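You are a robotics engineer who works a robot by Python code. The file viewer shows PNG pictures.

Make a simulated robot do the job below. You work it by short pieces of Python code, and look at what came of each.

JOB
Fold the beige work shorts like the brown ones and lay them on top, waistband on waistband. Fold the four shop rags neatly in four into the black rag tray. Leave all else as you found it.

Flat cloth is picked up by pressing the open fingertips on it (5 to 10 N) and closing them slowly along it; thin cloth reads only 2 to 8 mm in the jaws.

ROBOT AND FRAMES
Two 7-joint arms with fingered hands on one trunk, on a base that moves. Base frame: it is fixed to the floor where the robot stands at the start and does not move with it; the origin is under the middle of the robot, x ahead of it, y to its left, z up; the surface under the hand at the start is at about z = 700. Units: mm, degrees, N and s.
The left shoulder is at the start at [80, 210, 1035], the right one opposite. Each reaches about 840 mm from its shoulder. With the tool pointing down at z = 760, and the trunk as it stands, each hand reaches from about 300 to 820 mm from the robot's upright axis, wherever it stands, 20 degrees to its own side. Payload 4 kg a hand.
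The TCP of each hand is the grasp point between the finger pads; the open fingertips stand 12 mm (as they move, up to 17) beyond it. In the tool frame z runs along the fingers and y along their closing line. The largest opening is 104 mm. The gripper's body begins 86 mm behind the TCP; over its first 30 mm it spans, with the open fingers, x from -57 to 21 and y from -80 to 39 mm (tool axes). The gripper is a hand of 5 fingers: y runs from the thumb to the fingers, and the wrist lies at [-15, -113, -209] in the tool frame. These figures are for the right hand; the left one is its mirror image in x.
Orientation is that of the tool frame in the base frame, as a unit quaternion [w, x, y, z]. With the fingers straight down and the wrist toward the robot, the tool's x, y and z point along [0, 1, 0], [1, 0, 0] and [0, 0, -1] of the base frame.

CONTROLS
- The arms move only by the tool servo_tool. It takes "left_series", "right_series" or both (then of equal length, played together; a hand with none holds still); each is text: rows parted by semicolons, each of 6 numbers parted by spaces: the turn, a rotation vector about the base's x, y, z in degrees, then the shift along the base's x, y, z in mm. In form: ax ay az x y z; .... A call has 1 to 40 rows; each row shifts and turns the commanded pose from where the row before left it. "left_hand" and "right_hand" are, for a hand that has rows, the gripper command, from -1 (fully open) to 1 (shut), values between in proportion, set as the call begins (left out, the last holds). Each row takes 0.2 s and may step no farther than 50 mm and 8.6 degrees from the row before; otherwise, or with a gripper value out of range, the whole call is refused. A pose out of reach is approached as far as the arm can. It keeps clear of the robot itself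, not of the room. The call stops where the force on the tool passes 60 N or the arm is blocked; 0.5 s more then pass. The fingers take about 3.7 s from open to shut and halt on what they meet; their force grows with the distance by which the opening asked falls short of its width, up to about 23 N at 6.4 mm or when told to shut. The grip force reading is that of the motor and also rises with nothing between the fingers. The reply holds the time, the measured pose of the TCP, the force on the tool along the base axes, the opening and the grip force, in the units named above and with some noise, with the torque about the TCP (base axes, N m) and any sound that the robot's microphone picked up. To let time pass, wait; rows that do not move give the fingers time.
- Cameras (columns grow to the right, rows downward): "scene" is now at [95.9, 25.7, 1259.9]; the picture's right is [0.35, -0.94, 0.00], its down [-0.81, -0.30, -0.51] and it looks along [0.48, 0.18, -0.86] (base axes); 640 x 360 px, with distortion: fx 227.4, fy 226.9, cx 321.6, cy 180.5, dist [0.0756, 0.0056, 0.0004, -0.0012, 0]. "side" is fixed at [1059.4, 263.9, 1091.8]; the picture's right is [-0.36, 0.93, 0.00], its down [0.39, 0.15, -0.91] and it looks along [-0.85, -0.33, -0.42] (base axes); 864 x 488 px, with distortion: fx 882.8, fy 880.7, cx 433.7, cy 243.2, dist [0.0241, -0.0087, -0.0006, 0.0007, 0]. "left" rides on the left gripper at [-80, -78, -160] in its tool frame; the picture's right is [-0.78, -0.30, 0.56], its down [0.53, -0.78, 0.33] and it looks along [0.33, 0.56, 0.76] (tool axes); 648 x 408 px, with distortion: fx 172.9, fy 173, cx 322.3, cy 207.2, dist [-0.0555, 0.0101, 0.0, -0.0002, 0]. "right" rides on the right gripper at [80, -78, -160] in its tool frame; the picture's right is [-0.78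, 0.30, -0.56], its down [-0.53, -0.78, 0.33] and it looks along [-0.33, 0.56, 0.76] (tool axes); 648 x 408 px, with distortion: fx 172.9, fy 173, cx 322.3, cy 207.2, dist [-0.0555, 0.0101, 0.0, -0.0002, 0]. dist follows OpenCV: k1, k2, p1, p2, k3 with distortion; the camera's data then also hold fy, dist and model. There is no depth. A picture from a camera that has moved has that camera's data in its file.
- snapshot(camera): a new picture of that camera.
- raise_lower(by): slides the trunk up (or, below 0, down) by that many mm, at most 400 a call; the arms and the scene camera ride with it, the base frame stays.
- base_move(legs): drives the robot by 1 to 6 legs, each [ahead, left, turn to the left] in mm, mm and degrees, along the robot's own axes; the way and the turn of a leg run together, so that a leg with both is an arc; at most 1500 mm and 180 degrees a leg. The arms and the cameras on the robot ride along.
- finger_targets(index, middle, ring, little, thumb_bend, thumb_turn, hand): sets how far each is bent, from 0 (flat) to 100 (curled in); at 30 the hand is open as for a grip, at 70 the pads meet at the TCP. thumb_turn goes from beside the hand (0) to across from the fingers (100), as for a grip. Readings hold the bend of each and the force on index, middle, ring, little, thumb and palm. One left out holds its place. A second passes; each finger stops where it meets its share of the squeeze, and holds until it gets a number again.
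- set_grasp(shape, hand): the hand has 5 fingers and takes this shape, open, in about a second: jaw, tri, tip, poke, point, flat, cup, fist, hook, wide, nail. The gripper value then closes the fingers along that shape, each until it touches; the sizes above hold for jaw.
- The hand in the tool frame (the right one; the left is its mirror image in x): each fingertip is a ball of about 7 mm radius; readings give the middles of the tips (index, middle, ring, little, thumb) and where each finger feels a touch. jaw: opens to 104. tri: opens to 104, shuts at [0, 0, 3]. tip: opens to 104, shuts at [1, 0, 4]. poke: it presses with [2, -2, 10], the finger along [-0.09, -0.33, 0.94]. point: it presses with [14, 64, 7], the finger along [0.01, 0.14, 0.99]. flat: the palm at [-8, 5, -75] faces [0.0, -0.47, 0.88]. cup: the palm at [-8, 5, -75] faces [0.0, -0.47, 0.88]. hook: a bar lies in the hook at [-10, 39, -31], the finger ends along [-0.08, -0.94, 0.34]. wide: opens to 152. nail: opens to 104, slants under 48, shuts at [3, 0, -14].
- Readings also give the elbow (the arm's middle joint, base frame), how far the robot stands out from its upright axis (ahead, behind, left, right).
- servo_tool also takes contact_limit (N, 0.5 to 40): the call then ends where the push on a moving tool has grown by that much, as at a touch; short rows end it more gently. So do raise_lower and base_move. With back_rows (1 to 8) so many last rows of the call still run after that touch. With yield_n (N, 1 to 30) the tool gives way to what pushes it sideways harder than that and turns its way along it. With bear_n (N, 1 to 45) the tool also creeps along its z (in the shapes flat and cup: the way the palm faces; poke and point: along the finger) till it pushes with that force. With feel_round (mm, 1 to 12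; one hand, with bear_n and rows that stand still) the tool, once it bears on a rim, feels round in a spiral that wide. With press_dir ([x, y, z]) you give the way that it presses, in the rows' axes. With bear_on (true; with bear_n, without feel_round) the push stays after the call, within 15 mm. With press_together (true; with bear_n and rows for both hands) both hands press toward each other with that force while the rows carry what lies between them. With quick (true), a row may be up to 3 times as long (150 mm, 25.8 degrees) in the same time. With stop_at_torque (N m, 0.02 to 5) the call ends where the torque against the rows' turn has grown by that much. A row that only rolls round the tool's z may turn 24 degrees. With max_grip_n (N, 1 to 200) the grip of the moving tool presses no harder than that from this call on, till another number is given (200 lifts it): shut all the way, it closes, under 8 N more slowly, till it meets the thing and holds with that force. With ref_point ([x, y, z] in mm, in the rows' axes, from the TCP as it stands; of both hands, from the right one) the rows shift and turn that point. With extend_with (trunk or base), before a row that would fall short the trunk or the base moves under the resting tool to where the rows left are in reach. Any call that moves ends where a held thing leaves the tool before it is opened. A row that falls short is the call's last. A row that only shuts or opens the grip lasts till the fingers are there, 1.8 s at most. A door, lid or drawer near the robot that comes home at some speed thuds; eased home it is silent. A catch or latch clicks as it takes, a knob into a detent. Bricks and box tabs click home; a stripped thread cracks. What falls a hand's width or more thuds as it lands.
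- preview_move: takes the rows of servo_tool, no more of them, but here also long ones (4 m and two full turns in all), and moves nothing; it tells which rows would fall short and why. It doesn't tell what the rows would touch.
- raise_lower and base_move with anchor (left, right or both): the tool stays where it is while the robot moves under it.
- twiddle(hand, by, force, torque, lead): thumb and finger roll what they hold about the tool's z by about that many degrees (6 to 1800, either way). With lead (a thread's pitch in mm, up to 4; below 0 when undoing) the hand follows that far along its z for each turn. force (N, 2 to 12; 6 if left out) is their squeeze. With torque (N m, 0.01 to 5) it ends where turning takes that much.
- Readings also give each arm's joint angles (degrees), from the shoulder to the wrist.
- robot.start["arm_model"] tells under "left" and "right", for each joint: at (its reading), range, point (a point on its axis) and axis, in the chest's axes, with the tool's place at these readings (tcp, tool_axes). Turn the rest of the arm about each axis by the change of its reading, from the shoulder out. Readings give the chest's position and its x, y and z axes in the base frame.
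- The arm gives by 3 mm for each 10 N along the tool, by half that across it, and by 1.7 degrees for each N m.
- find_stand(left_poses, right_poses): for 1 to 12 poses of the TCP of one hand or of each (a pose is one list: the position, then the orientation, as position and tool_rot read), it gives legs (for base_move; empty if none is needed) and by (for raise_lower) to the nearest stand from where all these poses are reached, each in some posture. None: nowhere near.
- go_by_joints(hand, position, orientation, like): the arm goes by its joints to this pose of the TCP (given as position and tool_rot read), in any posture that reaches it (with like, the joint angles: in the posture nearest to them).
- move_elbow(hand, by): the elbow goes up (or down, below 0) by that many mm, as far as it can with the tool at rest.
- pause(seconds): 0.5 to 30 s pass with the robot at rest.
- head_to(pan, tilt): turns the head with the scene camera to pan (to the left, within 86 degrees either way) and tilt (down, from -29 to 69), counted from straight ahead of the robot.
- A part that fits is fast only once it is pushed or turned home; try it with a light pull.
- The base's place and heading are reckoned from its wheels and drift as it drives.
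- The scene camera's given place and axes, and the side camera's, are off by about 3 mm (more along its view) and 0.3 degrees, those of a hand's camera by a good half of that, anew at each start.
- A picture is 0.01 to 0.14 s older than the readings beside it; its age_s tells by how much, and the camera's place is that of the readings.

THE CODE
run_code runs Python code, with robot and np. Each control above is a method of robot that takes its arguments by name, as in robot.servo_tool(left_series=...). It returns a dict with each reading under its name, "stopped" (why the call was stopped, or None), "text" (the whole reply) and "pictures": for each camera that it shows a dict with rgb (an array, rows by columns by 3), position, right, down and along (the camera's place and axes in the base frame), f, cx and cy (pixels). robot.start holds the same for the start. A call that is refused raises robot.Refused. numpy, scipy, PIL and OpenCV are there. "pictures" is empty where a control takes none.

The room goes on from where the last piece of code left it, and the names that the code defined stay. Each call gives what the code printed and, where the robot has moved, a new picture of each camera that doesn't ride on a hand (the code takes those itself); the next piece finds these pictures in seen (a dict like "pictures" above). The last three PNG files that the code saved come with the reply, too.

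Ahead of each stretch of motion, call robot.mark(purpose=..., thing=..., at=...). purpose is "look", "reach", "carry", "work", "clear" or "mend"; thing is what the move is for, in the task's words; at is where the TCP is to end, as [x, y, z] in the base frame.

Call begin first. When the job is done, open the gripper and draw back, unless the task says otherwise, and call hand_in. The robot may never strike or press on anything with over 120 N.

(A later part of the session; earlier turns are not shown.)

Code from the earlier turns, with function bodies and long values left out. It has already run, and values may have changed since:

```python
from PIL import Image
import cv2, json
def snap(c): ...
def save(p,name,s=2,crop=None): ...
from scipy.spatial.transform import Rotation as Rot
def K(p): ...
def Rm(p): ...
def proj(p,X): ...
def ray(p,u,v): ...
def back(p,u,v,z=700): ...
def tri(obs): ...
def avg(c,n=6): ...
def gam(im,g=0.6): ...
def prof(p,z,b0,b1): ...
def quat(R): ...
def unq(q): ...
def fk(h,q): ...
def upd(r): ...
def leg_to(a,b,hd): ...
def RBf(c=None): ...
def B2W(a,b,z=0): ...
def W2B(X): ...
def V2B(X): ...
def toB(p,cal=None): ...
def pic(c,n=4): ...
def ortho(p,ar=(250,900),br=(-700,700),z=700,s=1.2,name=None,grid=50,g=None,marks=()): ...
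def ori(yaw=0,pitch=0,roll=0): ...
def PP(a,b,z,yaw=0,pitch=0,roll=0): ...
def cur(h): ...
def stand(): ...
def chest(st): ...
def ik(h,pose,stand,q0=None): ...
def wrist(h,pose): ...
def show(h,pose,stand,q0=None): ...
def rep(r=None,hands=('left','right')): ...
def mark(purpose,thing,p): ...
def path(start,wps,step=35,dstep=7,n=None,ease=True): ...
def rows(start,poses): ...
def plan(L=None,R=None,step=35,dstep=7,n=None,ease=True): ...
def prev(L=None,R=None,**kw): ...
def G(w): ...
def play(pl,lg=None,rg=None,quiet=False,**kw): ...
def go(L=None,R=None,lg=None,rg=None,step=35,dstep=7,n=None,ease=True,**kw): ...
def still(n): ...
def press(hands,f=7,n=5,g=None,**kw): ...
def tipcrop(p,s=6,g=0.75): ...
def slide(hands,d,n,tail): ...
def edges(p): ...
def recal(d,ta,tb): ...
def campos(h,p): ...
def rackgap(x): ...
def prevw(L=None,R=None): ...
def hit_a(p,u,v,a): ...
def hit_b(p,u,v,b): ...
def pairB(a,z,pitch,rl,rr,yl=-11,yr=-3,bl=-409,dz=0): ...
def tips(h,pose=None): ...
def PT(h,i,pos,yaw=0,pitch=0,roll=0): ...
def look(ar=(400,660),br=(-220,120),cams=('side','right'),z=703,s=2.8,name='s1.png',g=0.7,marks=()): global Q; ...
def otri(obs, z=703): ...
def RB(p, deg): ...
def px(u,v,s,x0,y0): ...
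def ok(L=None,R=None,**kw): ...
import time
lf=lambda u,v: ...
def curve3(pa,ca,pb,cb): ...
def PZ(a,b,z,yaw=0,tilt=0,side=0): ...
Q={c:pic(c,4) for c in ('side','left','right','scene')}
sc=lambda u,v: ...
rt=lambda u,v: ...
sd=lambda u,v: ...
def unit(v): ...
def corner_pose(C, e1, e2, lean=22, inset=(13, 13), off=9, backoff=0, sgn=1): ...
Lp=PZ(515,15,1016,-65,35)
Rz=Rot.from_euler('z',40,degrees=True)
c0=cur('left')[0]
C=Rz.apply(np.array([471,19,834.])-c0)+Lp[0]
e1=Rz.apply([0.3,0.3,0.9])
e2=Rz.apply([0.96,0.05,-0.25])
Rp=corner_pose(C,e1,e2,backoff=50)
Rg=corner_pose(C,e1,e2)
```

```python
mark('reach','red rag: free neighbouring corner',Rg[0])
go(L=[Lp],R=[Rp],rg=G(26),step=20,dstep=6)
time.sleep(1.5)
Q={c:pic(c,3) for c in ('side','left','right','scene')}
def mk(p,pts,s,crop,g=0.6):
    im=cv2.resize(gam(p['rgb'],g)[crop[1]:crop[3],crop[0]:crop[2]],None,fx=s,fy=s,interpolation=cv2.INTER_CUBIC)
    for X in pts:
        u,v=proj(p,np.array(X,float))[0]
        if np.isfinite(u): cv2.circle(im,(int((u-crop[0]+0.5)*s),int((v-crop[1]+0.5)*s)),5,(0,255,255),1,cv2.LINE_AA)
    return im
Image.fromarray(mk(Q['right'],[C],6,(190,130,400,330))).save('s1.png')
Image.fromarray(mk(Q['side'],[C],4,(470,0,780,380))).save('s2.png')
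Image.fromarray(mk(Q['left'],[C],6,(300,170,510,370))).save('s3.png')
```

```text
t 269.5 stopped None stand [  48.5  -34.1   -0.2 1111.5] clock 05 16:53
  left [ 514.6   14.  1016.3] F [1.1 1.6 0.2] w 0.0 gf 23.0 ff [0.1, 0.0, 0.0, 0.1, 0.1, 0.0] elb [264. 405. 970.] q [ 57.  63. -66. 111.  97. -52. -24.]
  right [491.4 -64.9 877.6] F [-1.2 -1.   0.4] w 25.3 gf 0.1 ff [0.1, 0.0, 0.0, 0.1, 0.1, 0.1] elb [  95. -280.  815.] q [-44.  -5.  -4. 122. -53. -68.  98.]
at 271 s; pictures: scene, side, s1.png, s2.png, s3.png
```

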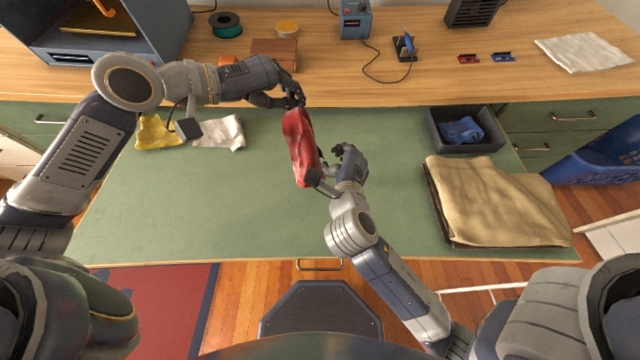

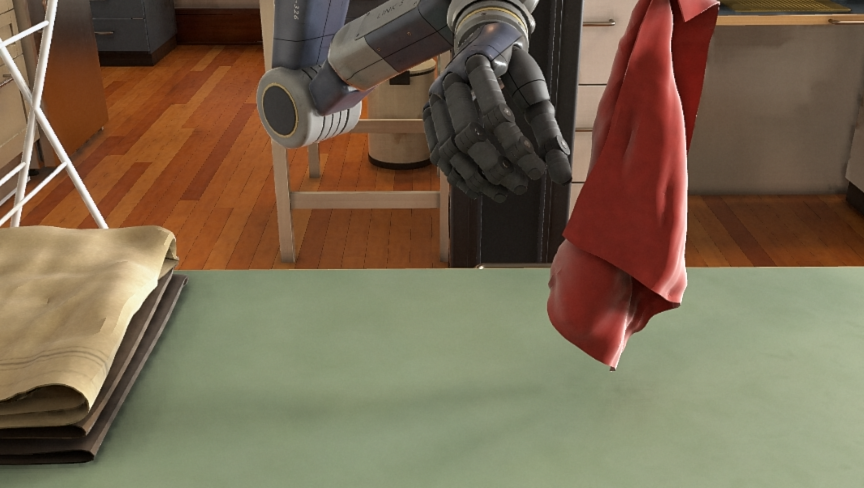

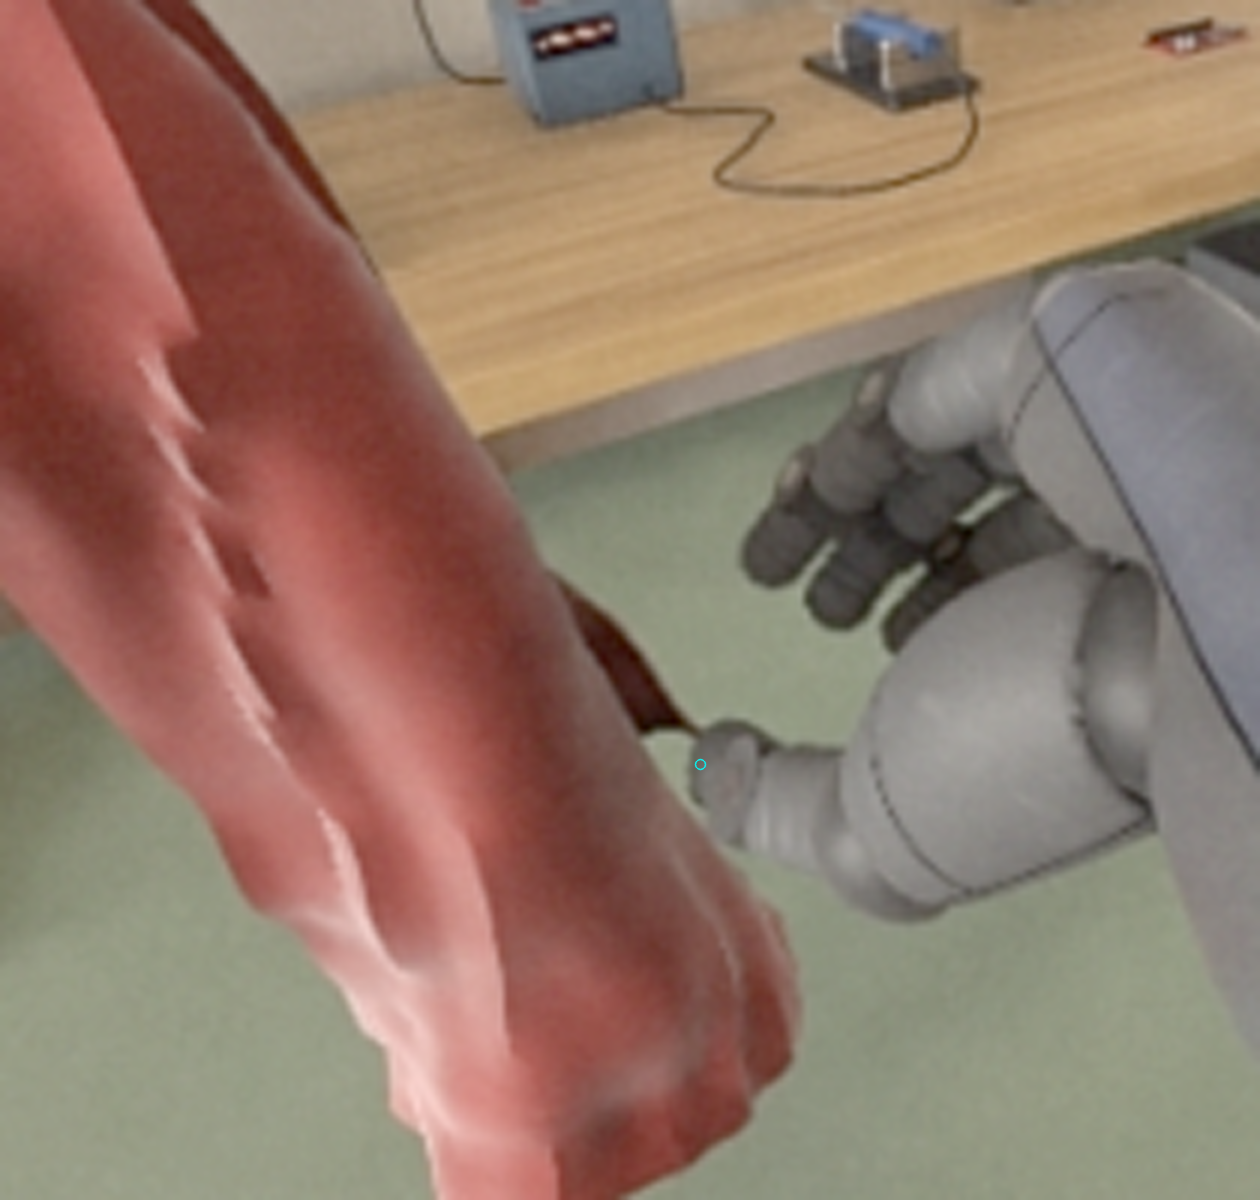

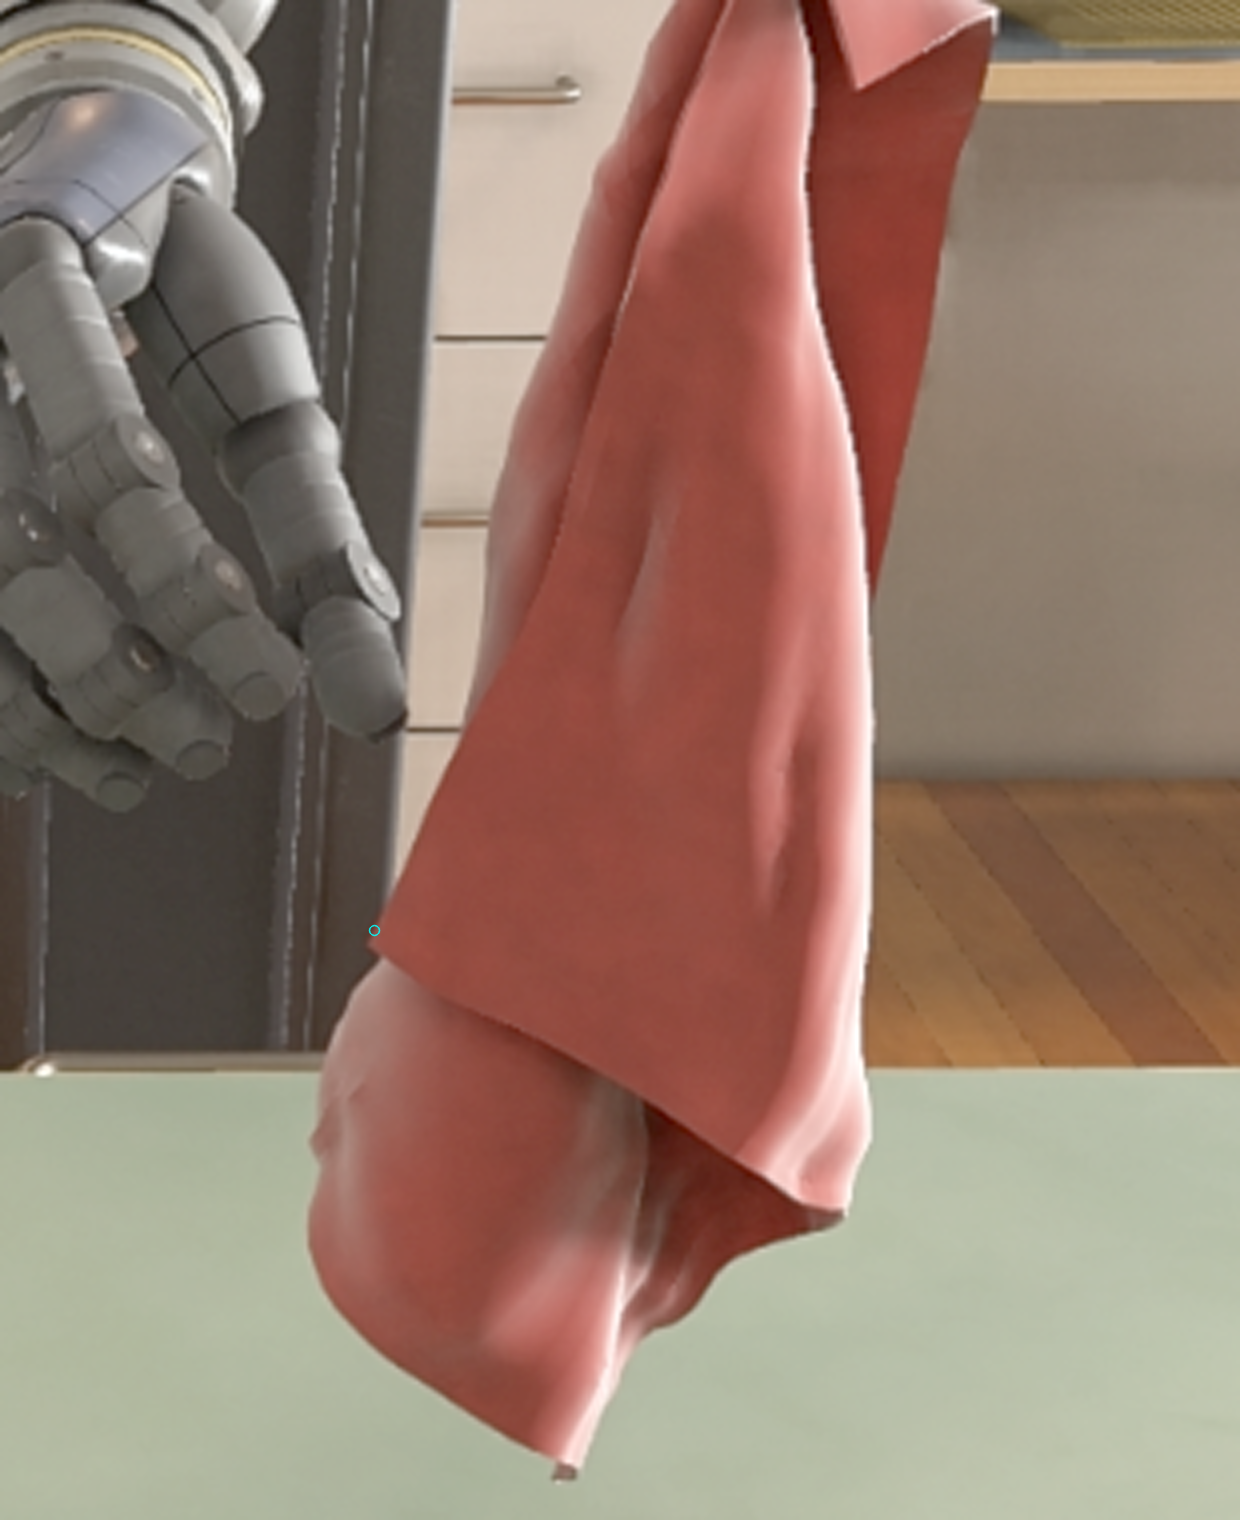

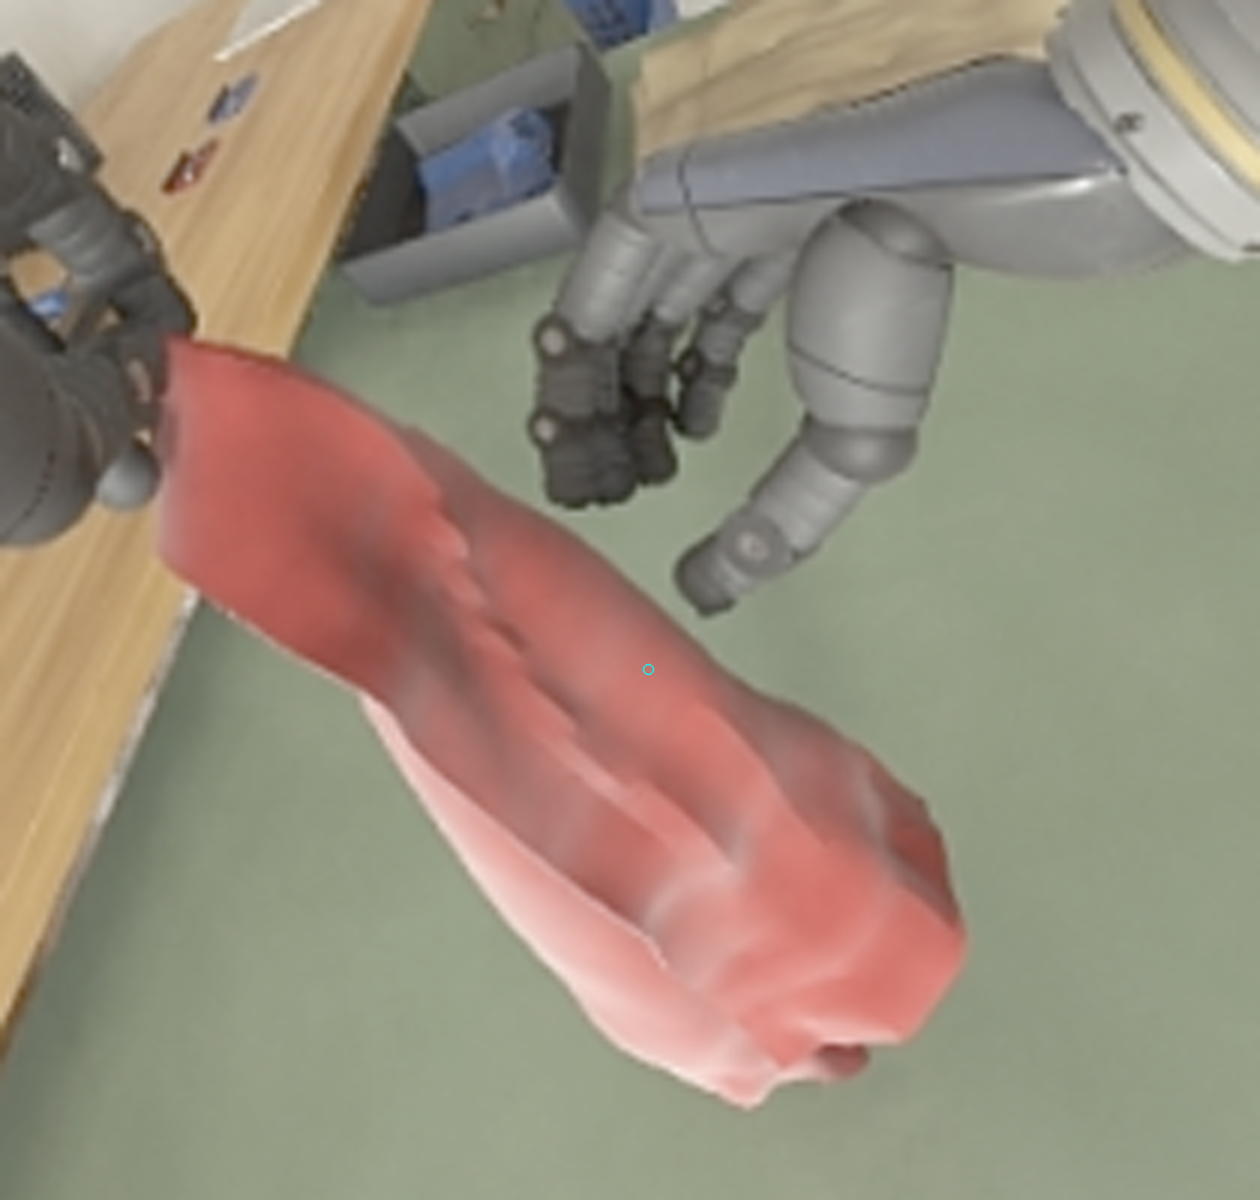

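```python
rt=lambda u,v:(Q['right'],*px(u,v,6,190,130)); sd=lambda u,v:(Q['side'],*px(u,v,4,470,0))
X,res=tri([rt(708,742),sd(368,945)]);print(X,res)
print('free edge');curve3(rt,[(660,685),(620,625),(560,575)],sd,[(368,945),(470,725),(545,575),(610,340)])
print('bottom edge');curve3(rt,[(670,728),(645,732)],sd,[(368,945),(440,995),(600,1075),(740,1155)])
print('body');curve3(rt,[(690,805),(640,738),(590,645),(520,510)],sd,[(600,180),(520,410),(490,530),(470,720),(385,955),(335,1020),(312,1140)])
Image.fromarray(mk(Q['scene'],[C,X],12,(275,120,365,210))).save('s1.png')
```

```text
[516.4 -51.3 835.1] [array([-0.7,  0.2]), array([-1.3, -0. ])]
free edge
   [521.7 -46.  851.9] 0.3
   [526.5 -41.8 867.9] 0.3
   [523.3 -33.2 888.3] 0.1
bottom edge
   [525.1 -45.6 834.4] 0.2
   [529.1 -40.3 831.9] 0.1
body
   [503.1 -43.3 833.5] 0.0
   [504.2 -37.4 857.4] 0.3
   [509.5 -34.1 880.7] 0.0
   [502.9 -30.1 919.3] 0.1
at 271 s; pictures: s1.png
```

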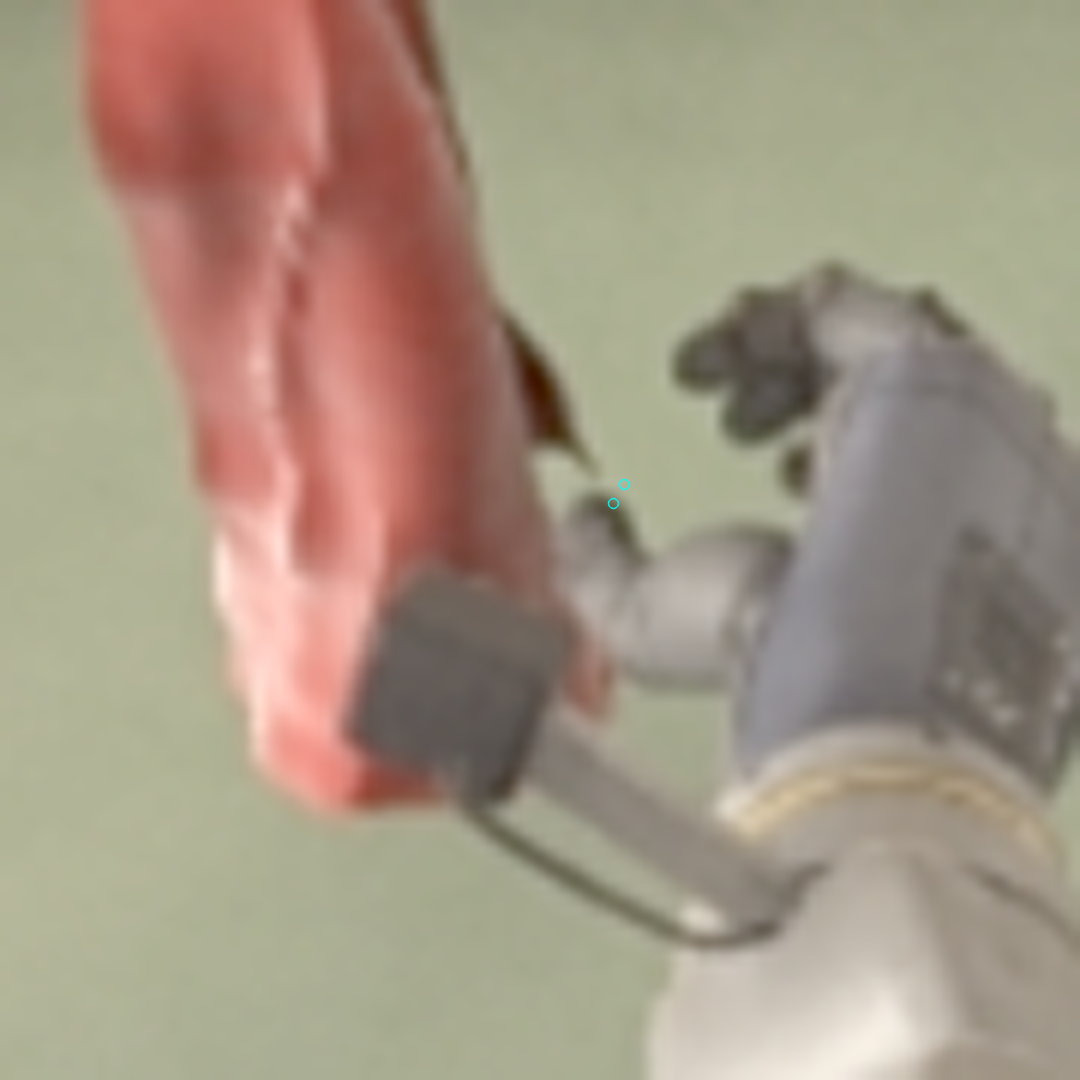

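```python
Rg=corner_pose(X,(0.29,0.28,0.92),(0.72,0.64,-0.22),inset=(13,14),off=8.5)
Rm=corner_pose(X,(0.29,0.28,0.92),(0.72,0.64,-0.22),inset=(13,14),off=8.5,backoff=30)
print(Rg[0],np.degrees((Rg[1]*cur('right')[1].inv()).magnitude()))
go(R=[Rm,Rg],step=9)
Q={c:pic(c,2) for c in ('side','right','scene')}
Image.fromarray(mk(Q['right'],[X],6,(190,130,400,330))).save('s1.png')
Image.fromarray(mk(Q['side'],[X],5,(470,100,730,330))).save('s2.png')
```

```text
[532.  -48.6 841.9] 16.89124011634101
t 273.7 stopped None stand [  48.5  -34.1   -0.2 1111.5] clock 05 16:54
  right [532.  -48.4 841.4] F [-1.8 -1.2  2.2] w 25.3 gf 0.0 ff [0.0, 0.0, 0.0, 0.0, 0.0, 0.0] elb [ 146. -231.  812.] q [-40.   8.  -1. 112. -38. -77.  97.]
Traceback (most recent call last):
  File "code98", line 7, in <module>
    Image.fromarray(mk(Q['right'],[X],6,(190,130,400,330))).save('s1.png')
                    ~~^^^^^^^^^^^^^^^^^^^^^^^^^^^^^^^^^^^^
  File "code96", line 9, in mk
    u,v=proj(p,np.array(X,float))[0]
        ~~~~^^^^^^^^^^^^^^^^^^^^^
  File "code2", line 7, in proj
    c=(X-p['position'])@Rm(p).T
                        ~~^^^
TypeError: 'tuple' object is not callable
at 274 s; pictures: scene, side
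```

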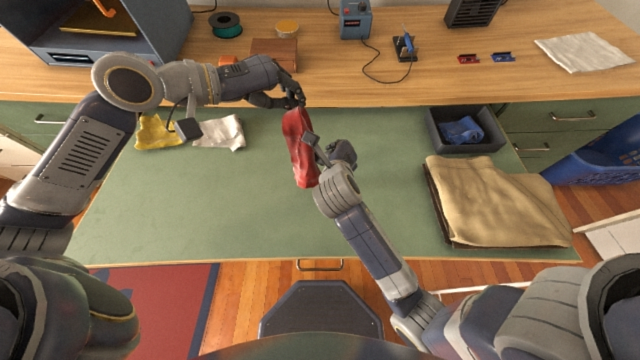

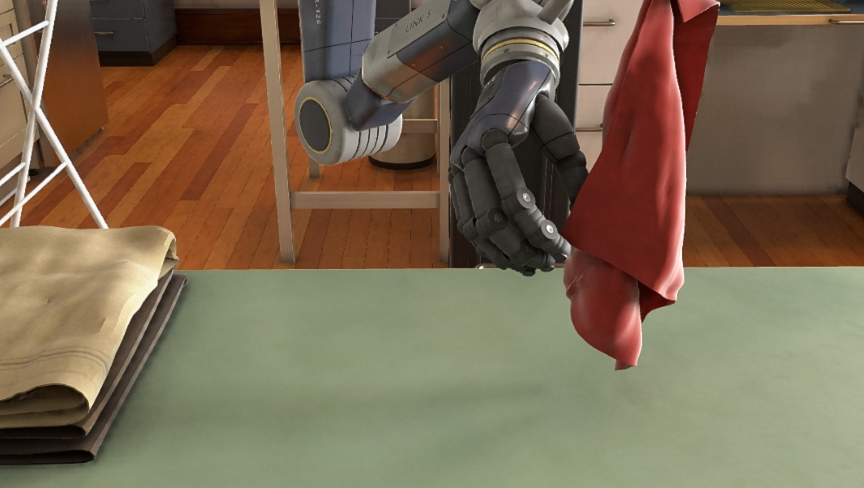

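```python
def Rm(p): return np.array([p['right'],p['down'],p['along']],float)
time.sleep(1.0)
Q={c:pic(c,2) for c in ('side','right','scene')}
Image.fromarray(mk(Q['right'],[X],6,(190,130,400,330))).save('s1.png')
Image.fromarray(mk(Q['side'],[X,tips('right')[4],tips('right')[0]],5,(470,100,730,330))).save('s2.png')
```

```text
at 274 s; pictures: s1.png, s2.png
```

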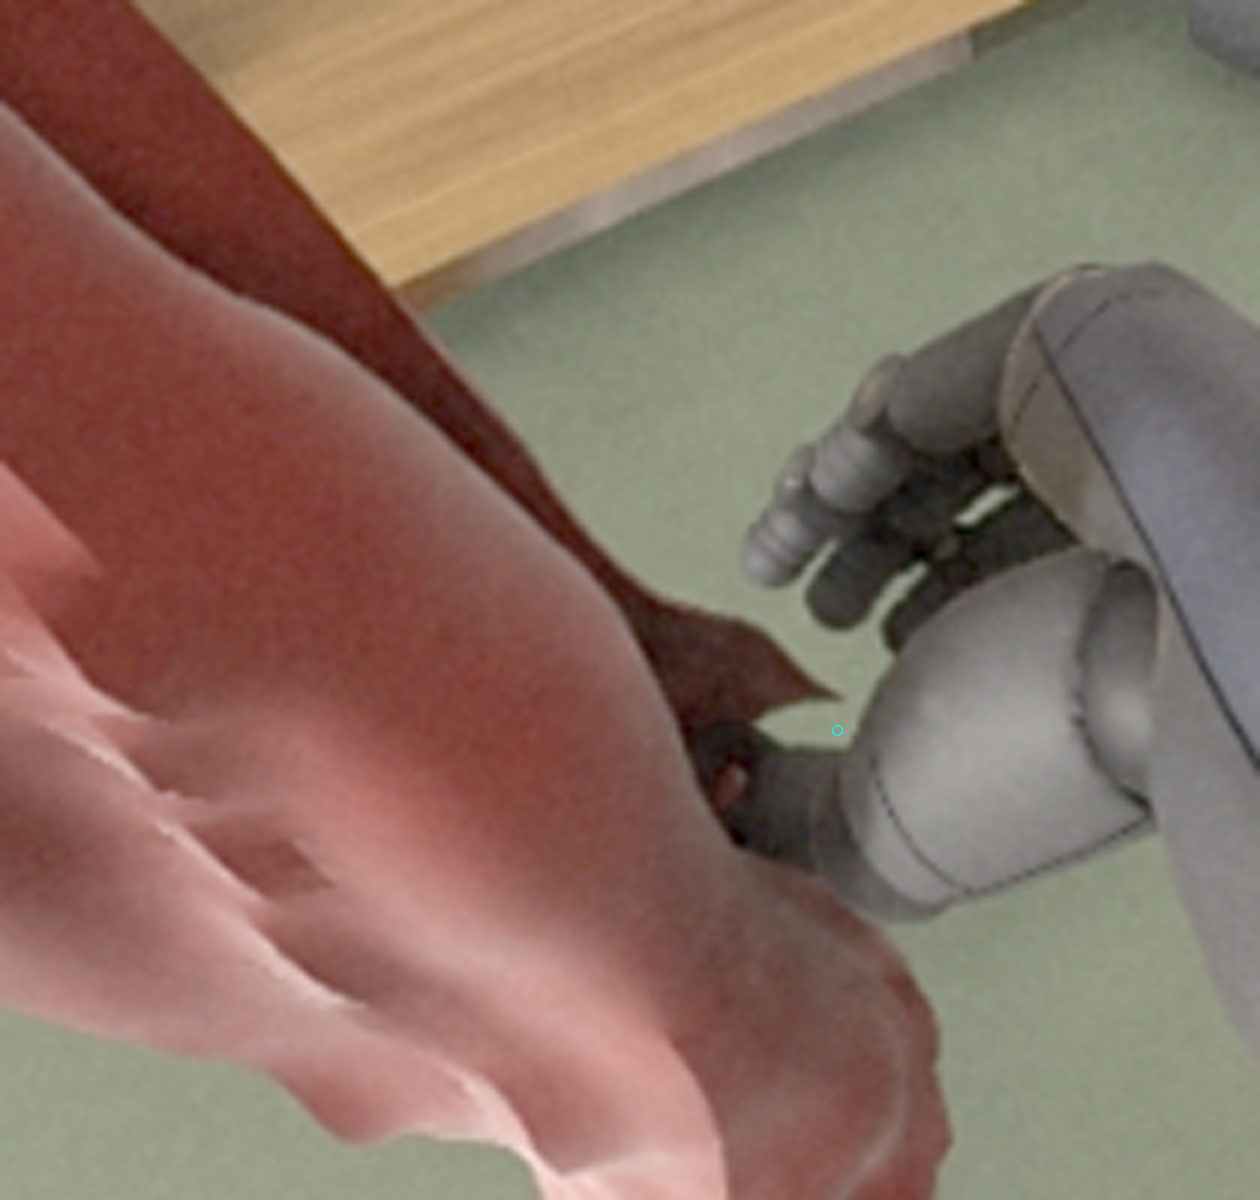

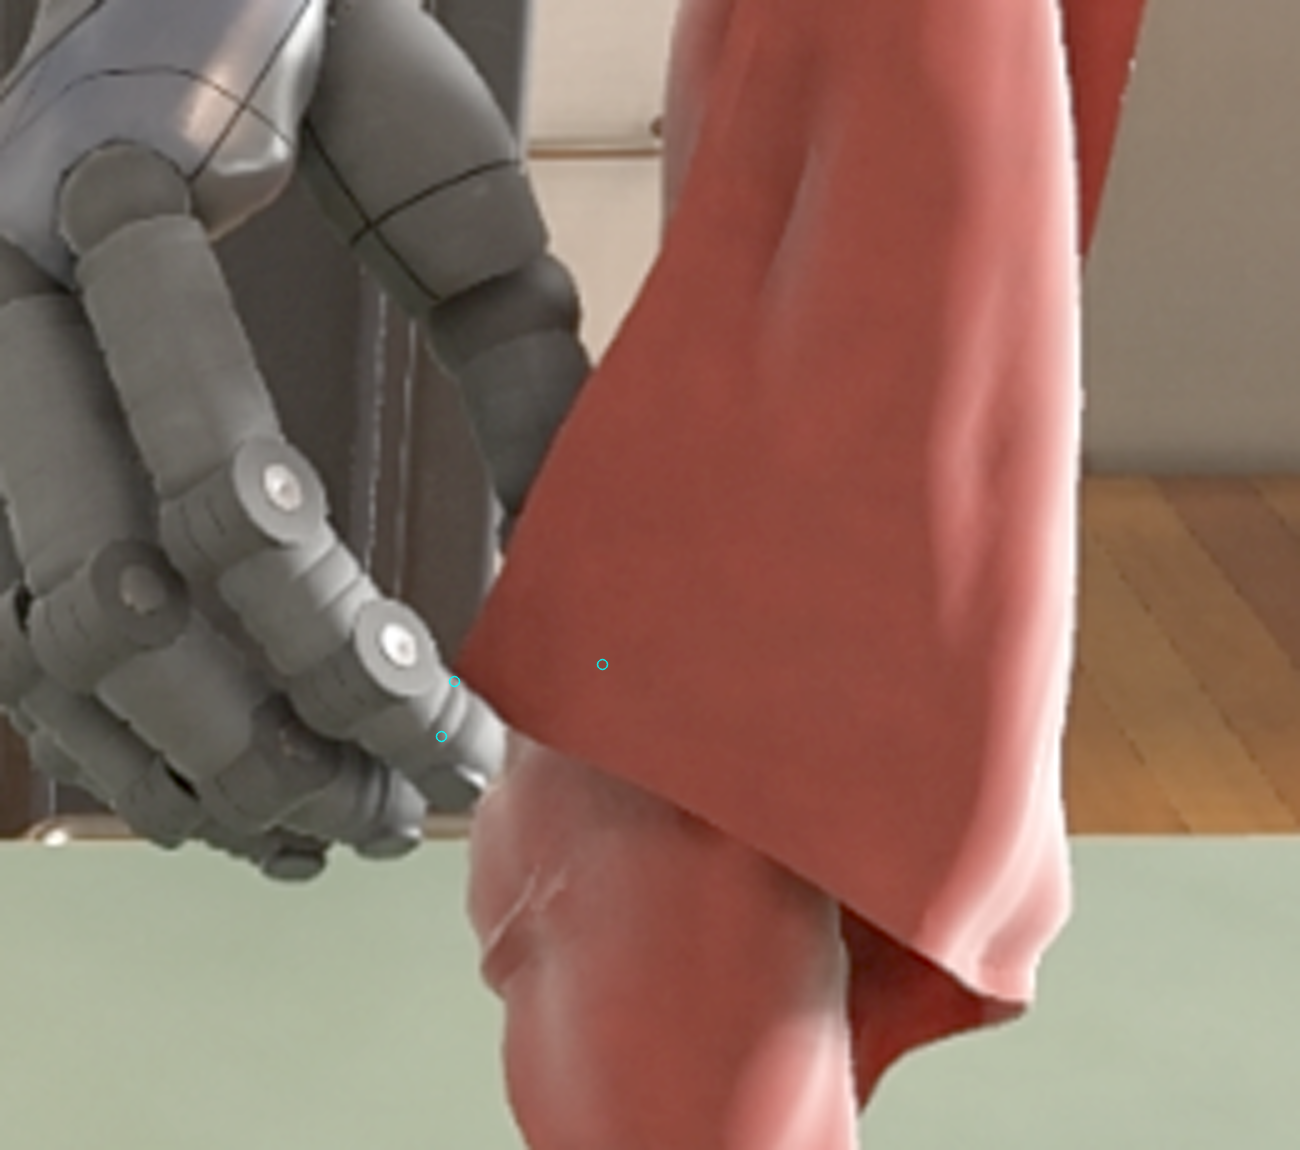

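```python
r=upd(robot.servo_tool(right_series=still(2),right_hand=1));rep(hands=('right',))
L=[PP(500,38,992,-80,22,-25),PP(485,60,968,-88,32,-8)]
R=[PP(512,-102,888,-20,25,12),PP(485,-125,968,0,28,-5)]
o=ok(L,R,step=18,dstep=6);print(o)
if o[0]:
    mark('work','red rag: spread it between two corners',R[-1][0])
    go(L=L,R=R,step=18,dstep=6)
    time.sleep(1.0)
    Q={c:pic(c,1) for c in ('side','left','right','scene')}
    Image.fromarray(np.hstack([gam(Q['left']['rgb'],0.7),gam(Q['right']['rgb'],0.7)])).resize((1944,612)).save('s2.png')
    save(gam(Q['side']['rgb'],0.7),'s1.png',s=3,crop=(360,0,820,400))
```

```text
t 275.7 stopped None stand [  48.5  -34.1   -0.2 1111.5] clock 05 16:55
  right [531.8 -48.6 841.6] F [-1.8 -1.2  2.1] w 0.0 gf 22.7 ff [0.0, 0.0, 0.0, 0.0, 0.0, 0.0] elb [ 146. -231.  812.] q [-40.   8.  -1. 112. -38. -77.  97.]
(True, 'every row is in reach')
t 278.8 stopped None stand [  48.5  -34.1   -0.2 1110.8] clock 05 16:55
  left [484.9  59.7 968.1] F [ 1.9 -2.1  2.4] w 0.0 gf 23.0 ff [0.1, 0.0, 0.0, 0.1, 0.0, 0.1] elb [ 244.  432. 1003.] q [ 63.  70. -72. 123.  83. -60. -41.]
  right [ 485.2 -125.   968.2] F [-0.5  0.5 -0.1] w 0.0 gf 23.7 ff [0.0, 0.0, 0.1, 0.0, 0.1, 0.1] elb [ 199. -202.  822.] q [-33.  20.  -5. 135. -35. -95.  12.]
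at 280 s; pictures: scene, side, s2.png, s1.png
```

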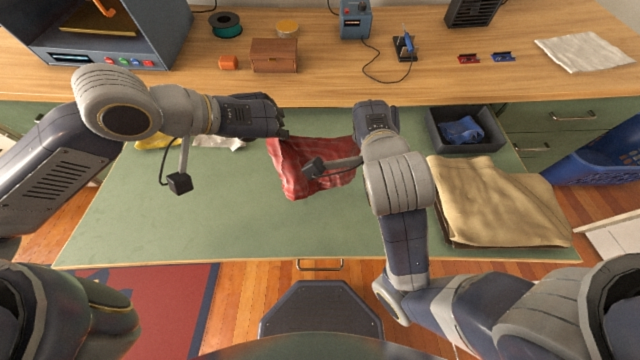

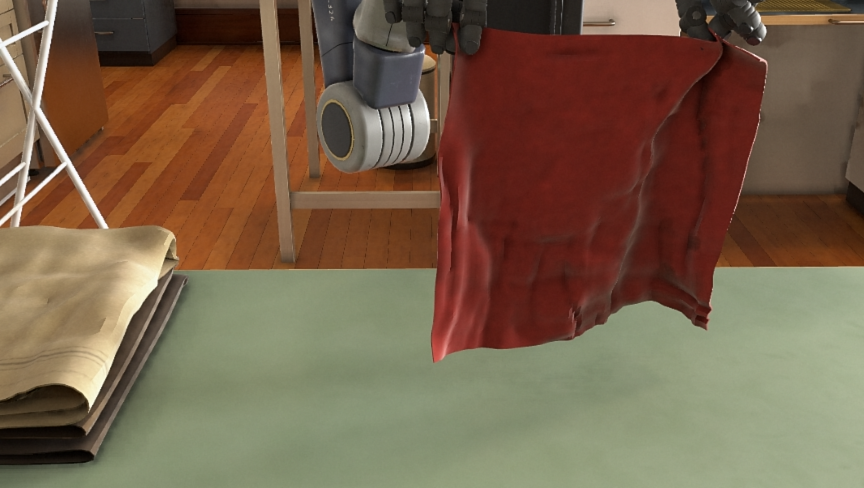

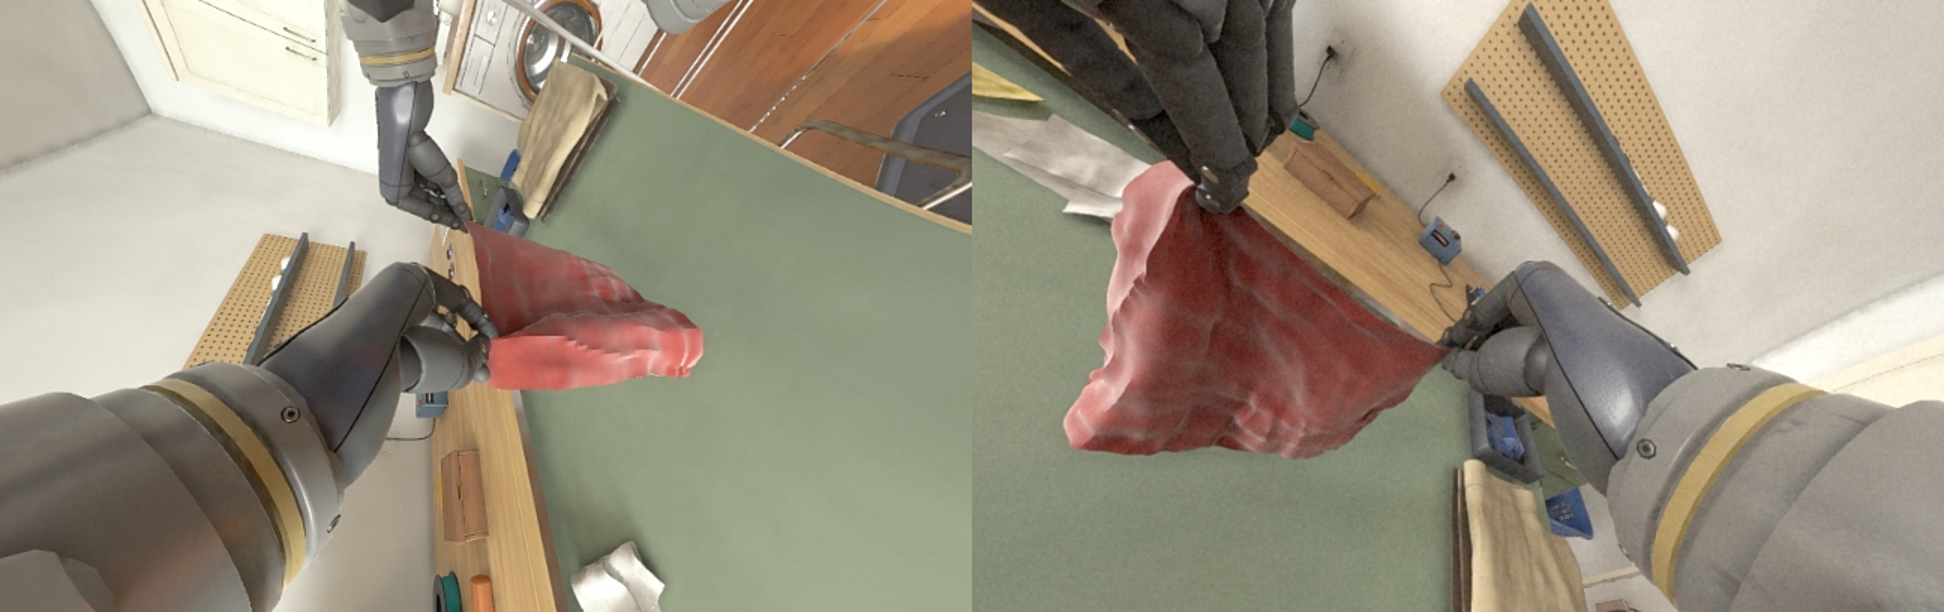

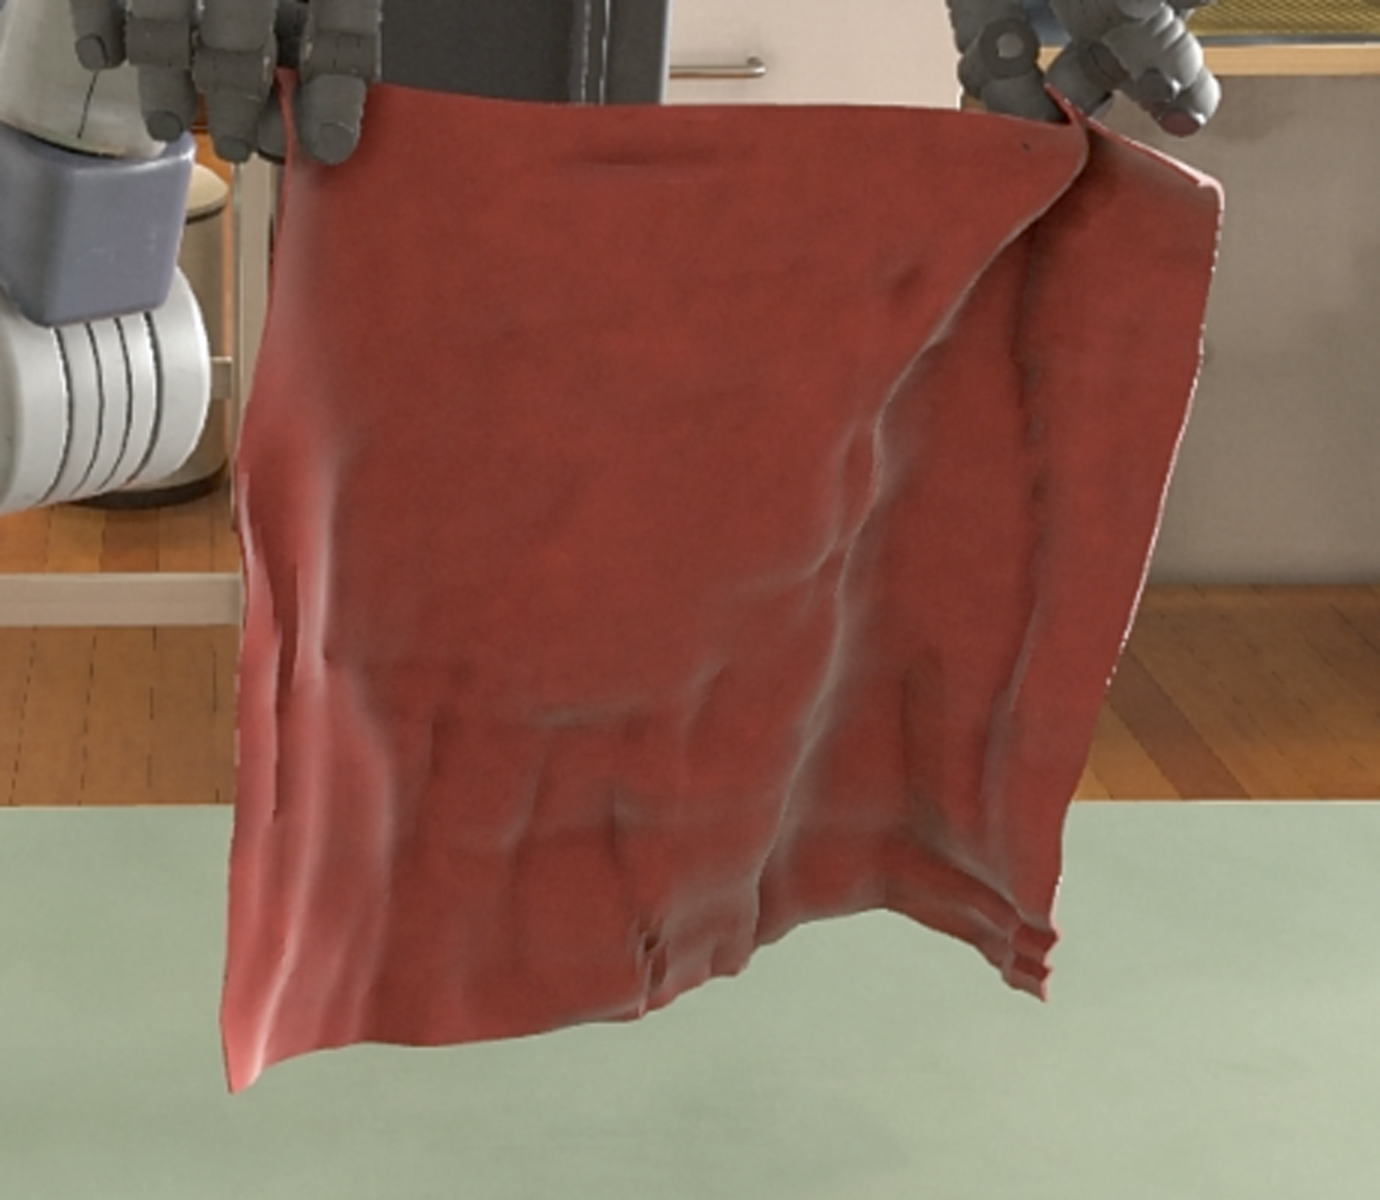

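```python
Q={c:pic(c,2) for c in ('side','left','right','scene')}
a=cv2.resize(gam(Q['left']['rgb'],0.7)[130:290,300:490],None,fx=5,fy=5,interpolation=cv2.INTER_CUBIC)
b=cv2.resize(gam(Q['right']['rgb'],0.7)[90:330,40:330],None,fx=10/3,fy=10/3,interpolation=cv2.INTER_CUBIC)
Image.fromarray(np.hstack([a,b[:a.shape[0]]])).save('s1.png')
save(gam(Q['scene']['rgb'],0.7),'s2.png',s=10,crop=(255,120,375,210))
sd=lambda u,v:(Q['side'],*px(u,v,3,360,0))
for nm,uv in (('C2',(235,1092)),('C3',(1045,998)),('bulge',(885,908)),('mid',(640,1018))):
    print(nm,[hit_a(Q['side'],*px(*uv,3,360,0),a_).round() for a_ in (420,450,480,510)])
```

```text
C2 [array([ 420., -136.,  668.]), array([ 450., -136.,  687.]), array([ 480., -137.,  706.]), array([ 510., -137.,  725.])]
C3 [array([420.,  98., 699.]), array([450.,  87., 717.]), array([480.,  76., 734.]), array([510.,  65., 752.])]
bulge [array([420.,  49., 729.]), array([450.,  40., 745.]), array([480.,  31., 761.]), array([510.,  23., 778.])]
mid [array([420., -18., 692.]), array([450., -24., 711.]), array([480., -30., 729.]), array([510., -36., 747.])]
at 282 s; pictures: s1.png, s2.png
```

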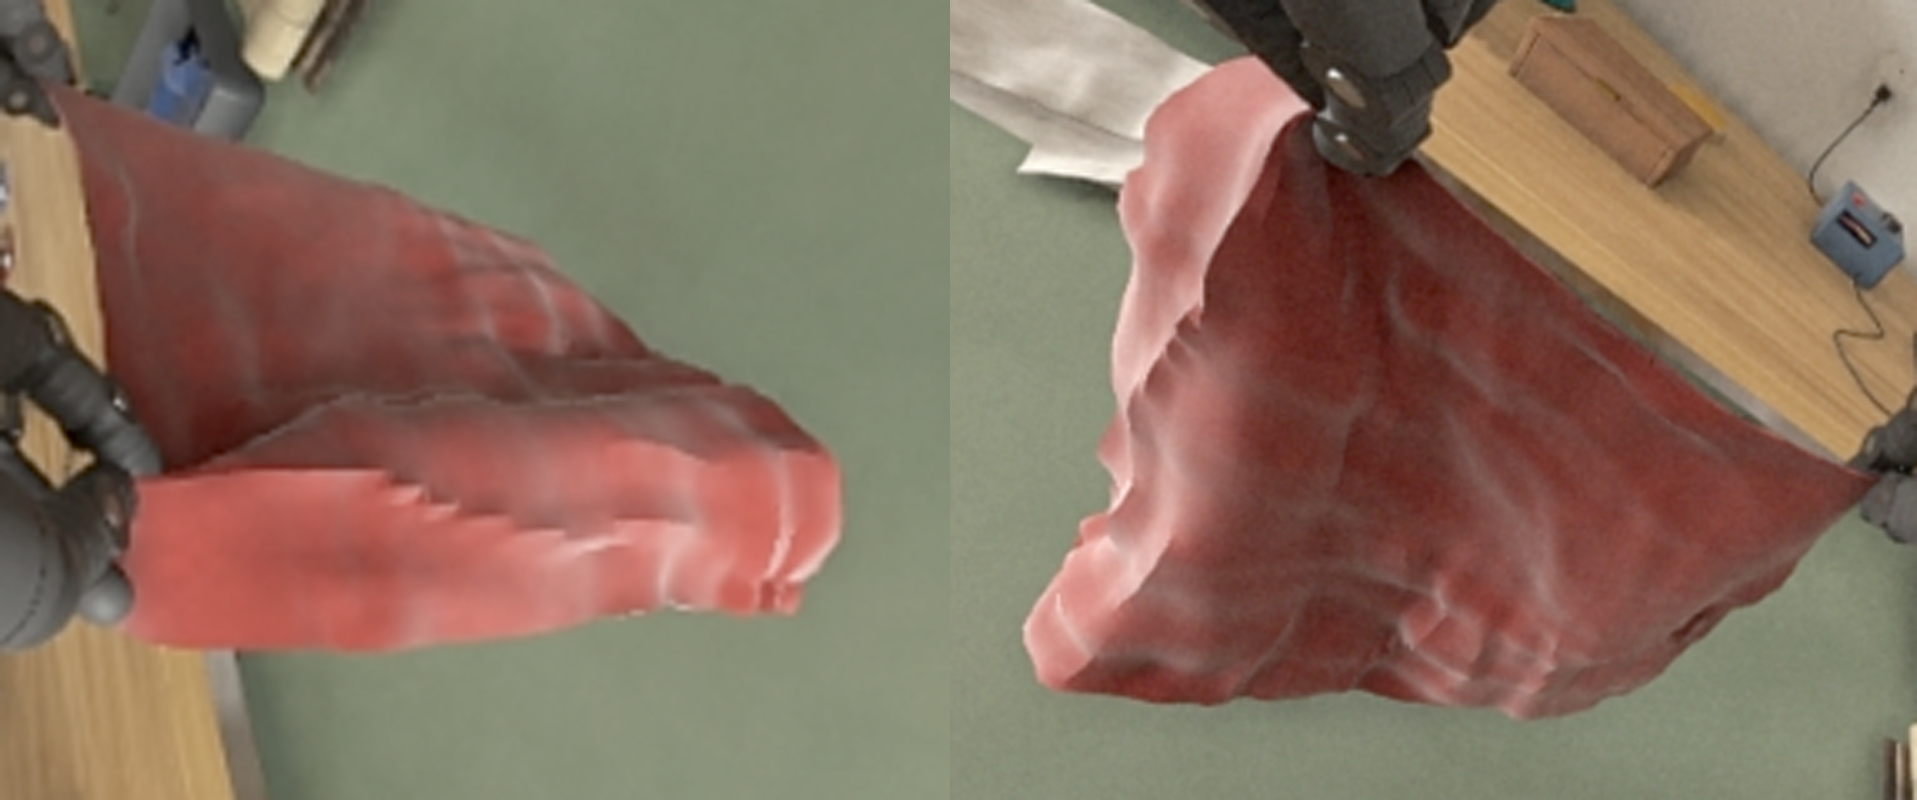

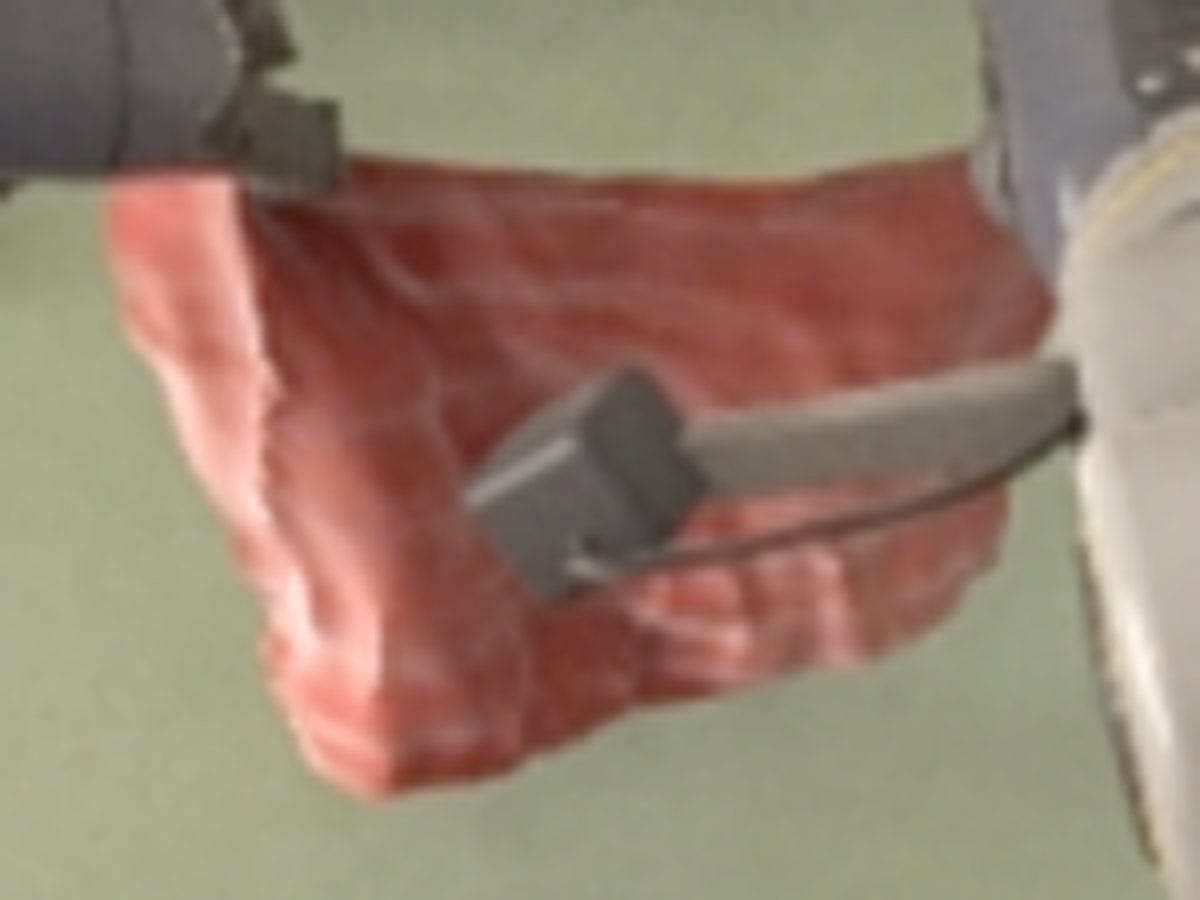

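```python
W=[(455,942,32,28),(468,916,31,27),(580,810,26,17),(682,736,21,7),(712,718,19,3)]
L=[PP(a,61,z+1,-88,p,-5) for a,z,p,p2 in W];R=[PP(a,-126,z-1,0,p2,-3) for a,z,p,p2 in W]
o=ok(L,R,step=20);print(o)
if o[0]:
    mark('work','red rag: lay it out flat',R[-1][0])
    go(L=L,R=R,step=20)
    look(ar=(430,780),br=(-210,150),cams=('side','left'),s=2.6)
    look(ar=(430,780),br=(-210,150),cams=('scene','right'),s=2.6,name='s2.png')
```

```text
(True, 'every row is in reach')
t 287.0 stopped None stand [  48.5  -34.1   -0.2 1111.6] clock 05 16:56
  left [711.7  61.1 718.7] F [ 2.1 -0.6  0.9] w 0.0 gf 23.4 ff [0.0, 0.1, 0.0, 0.0, 0.1, 0.0] elb [369. 283. 962.] q [ 21.  61. -70.  37. 102. -55. -98.]
  right [ 712.2 -126.8  717.1] F [-1.2  0.8 -0.3] w 0.0 gf 23.4 ff [0.1, 0.1, 0.0, 0.0, 0.0, 0.0] elb [ 296. -194.  867.] q [-17.  39.   5.  58. -16. -58.  14.]
at 287 s; pictures: scene, side, s1.png, s2.png
```

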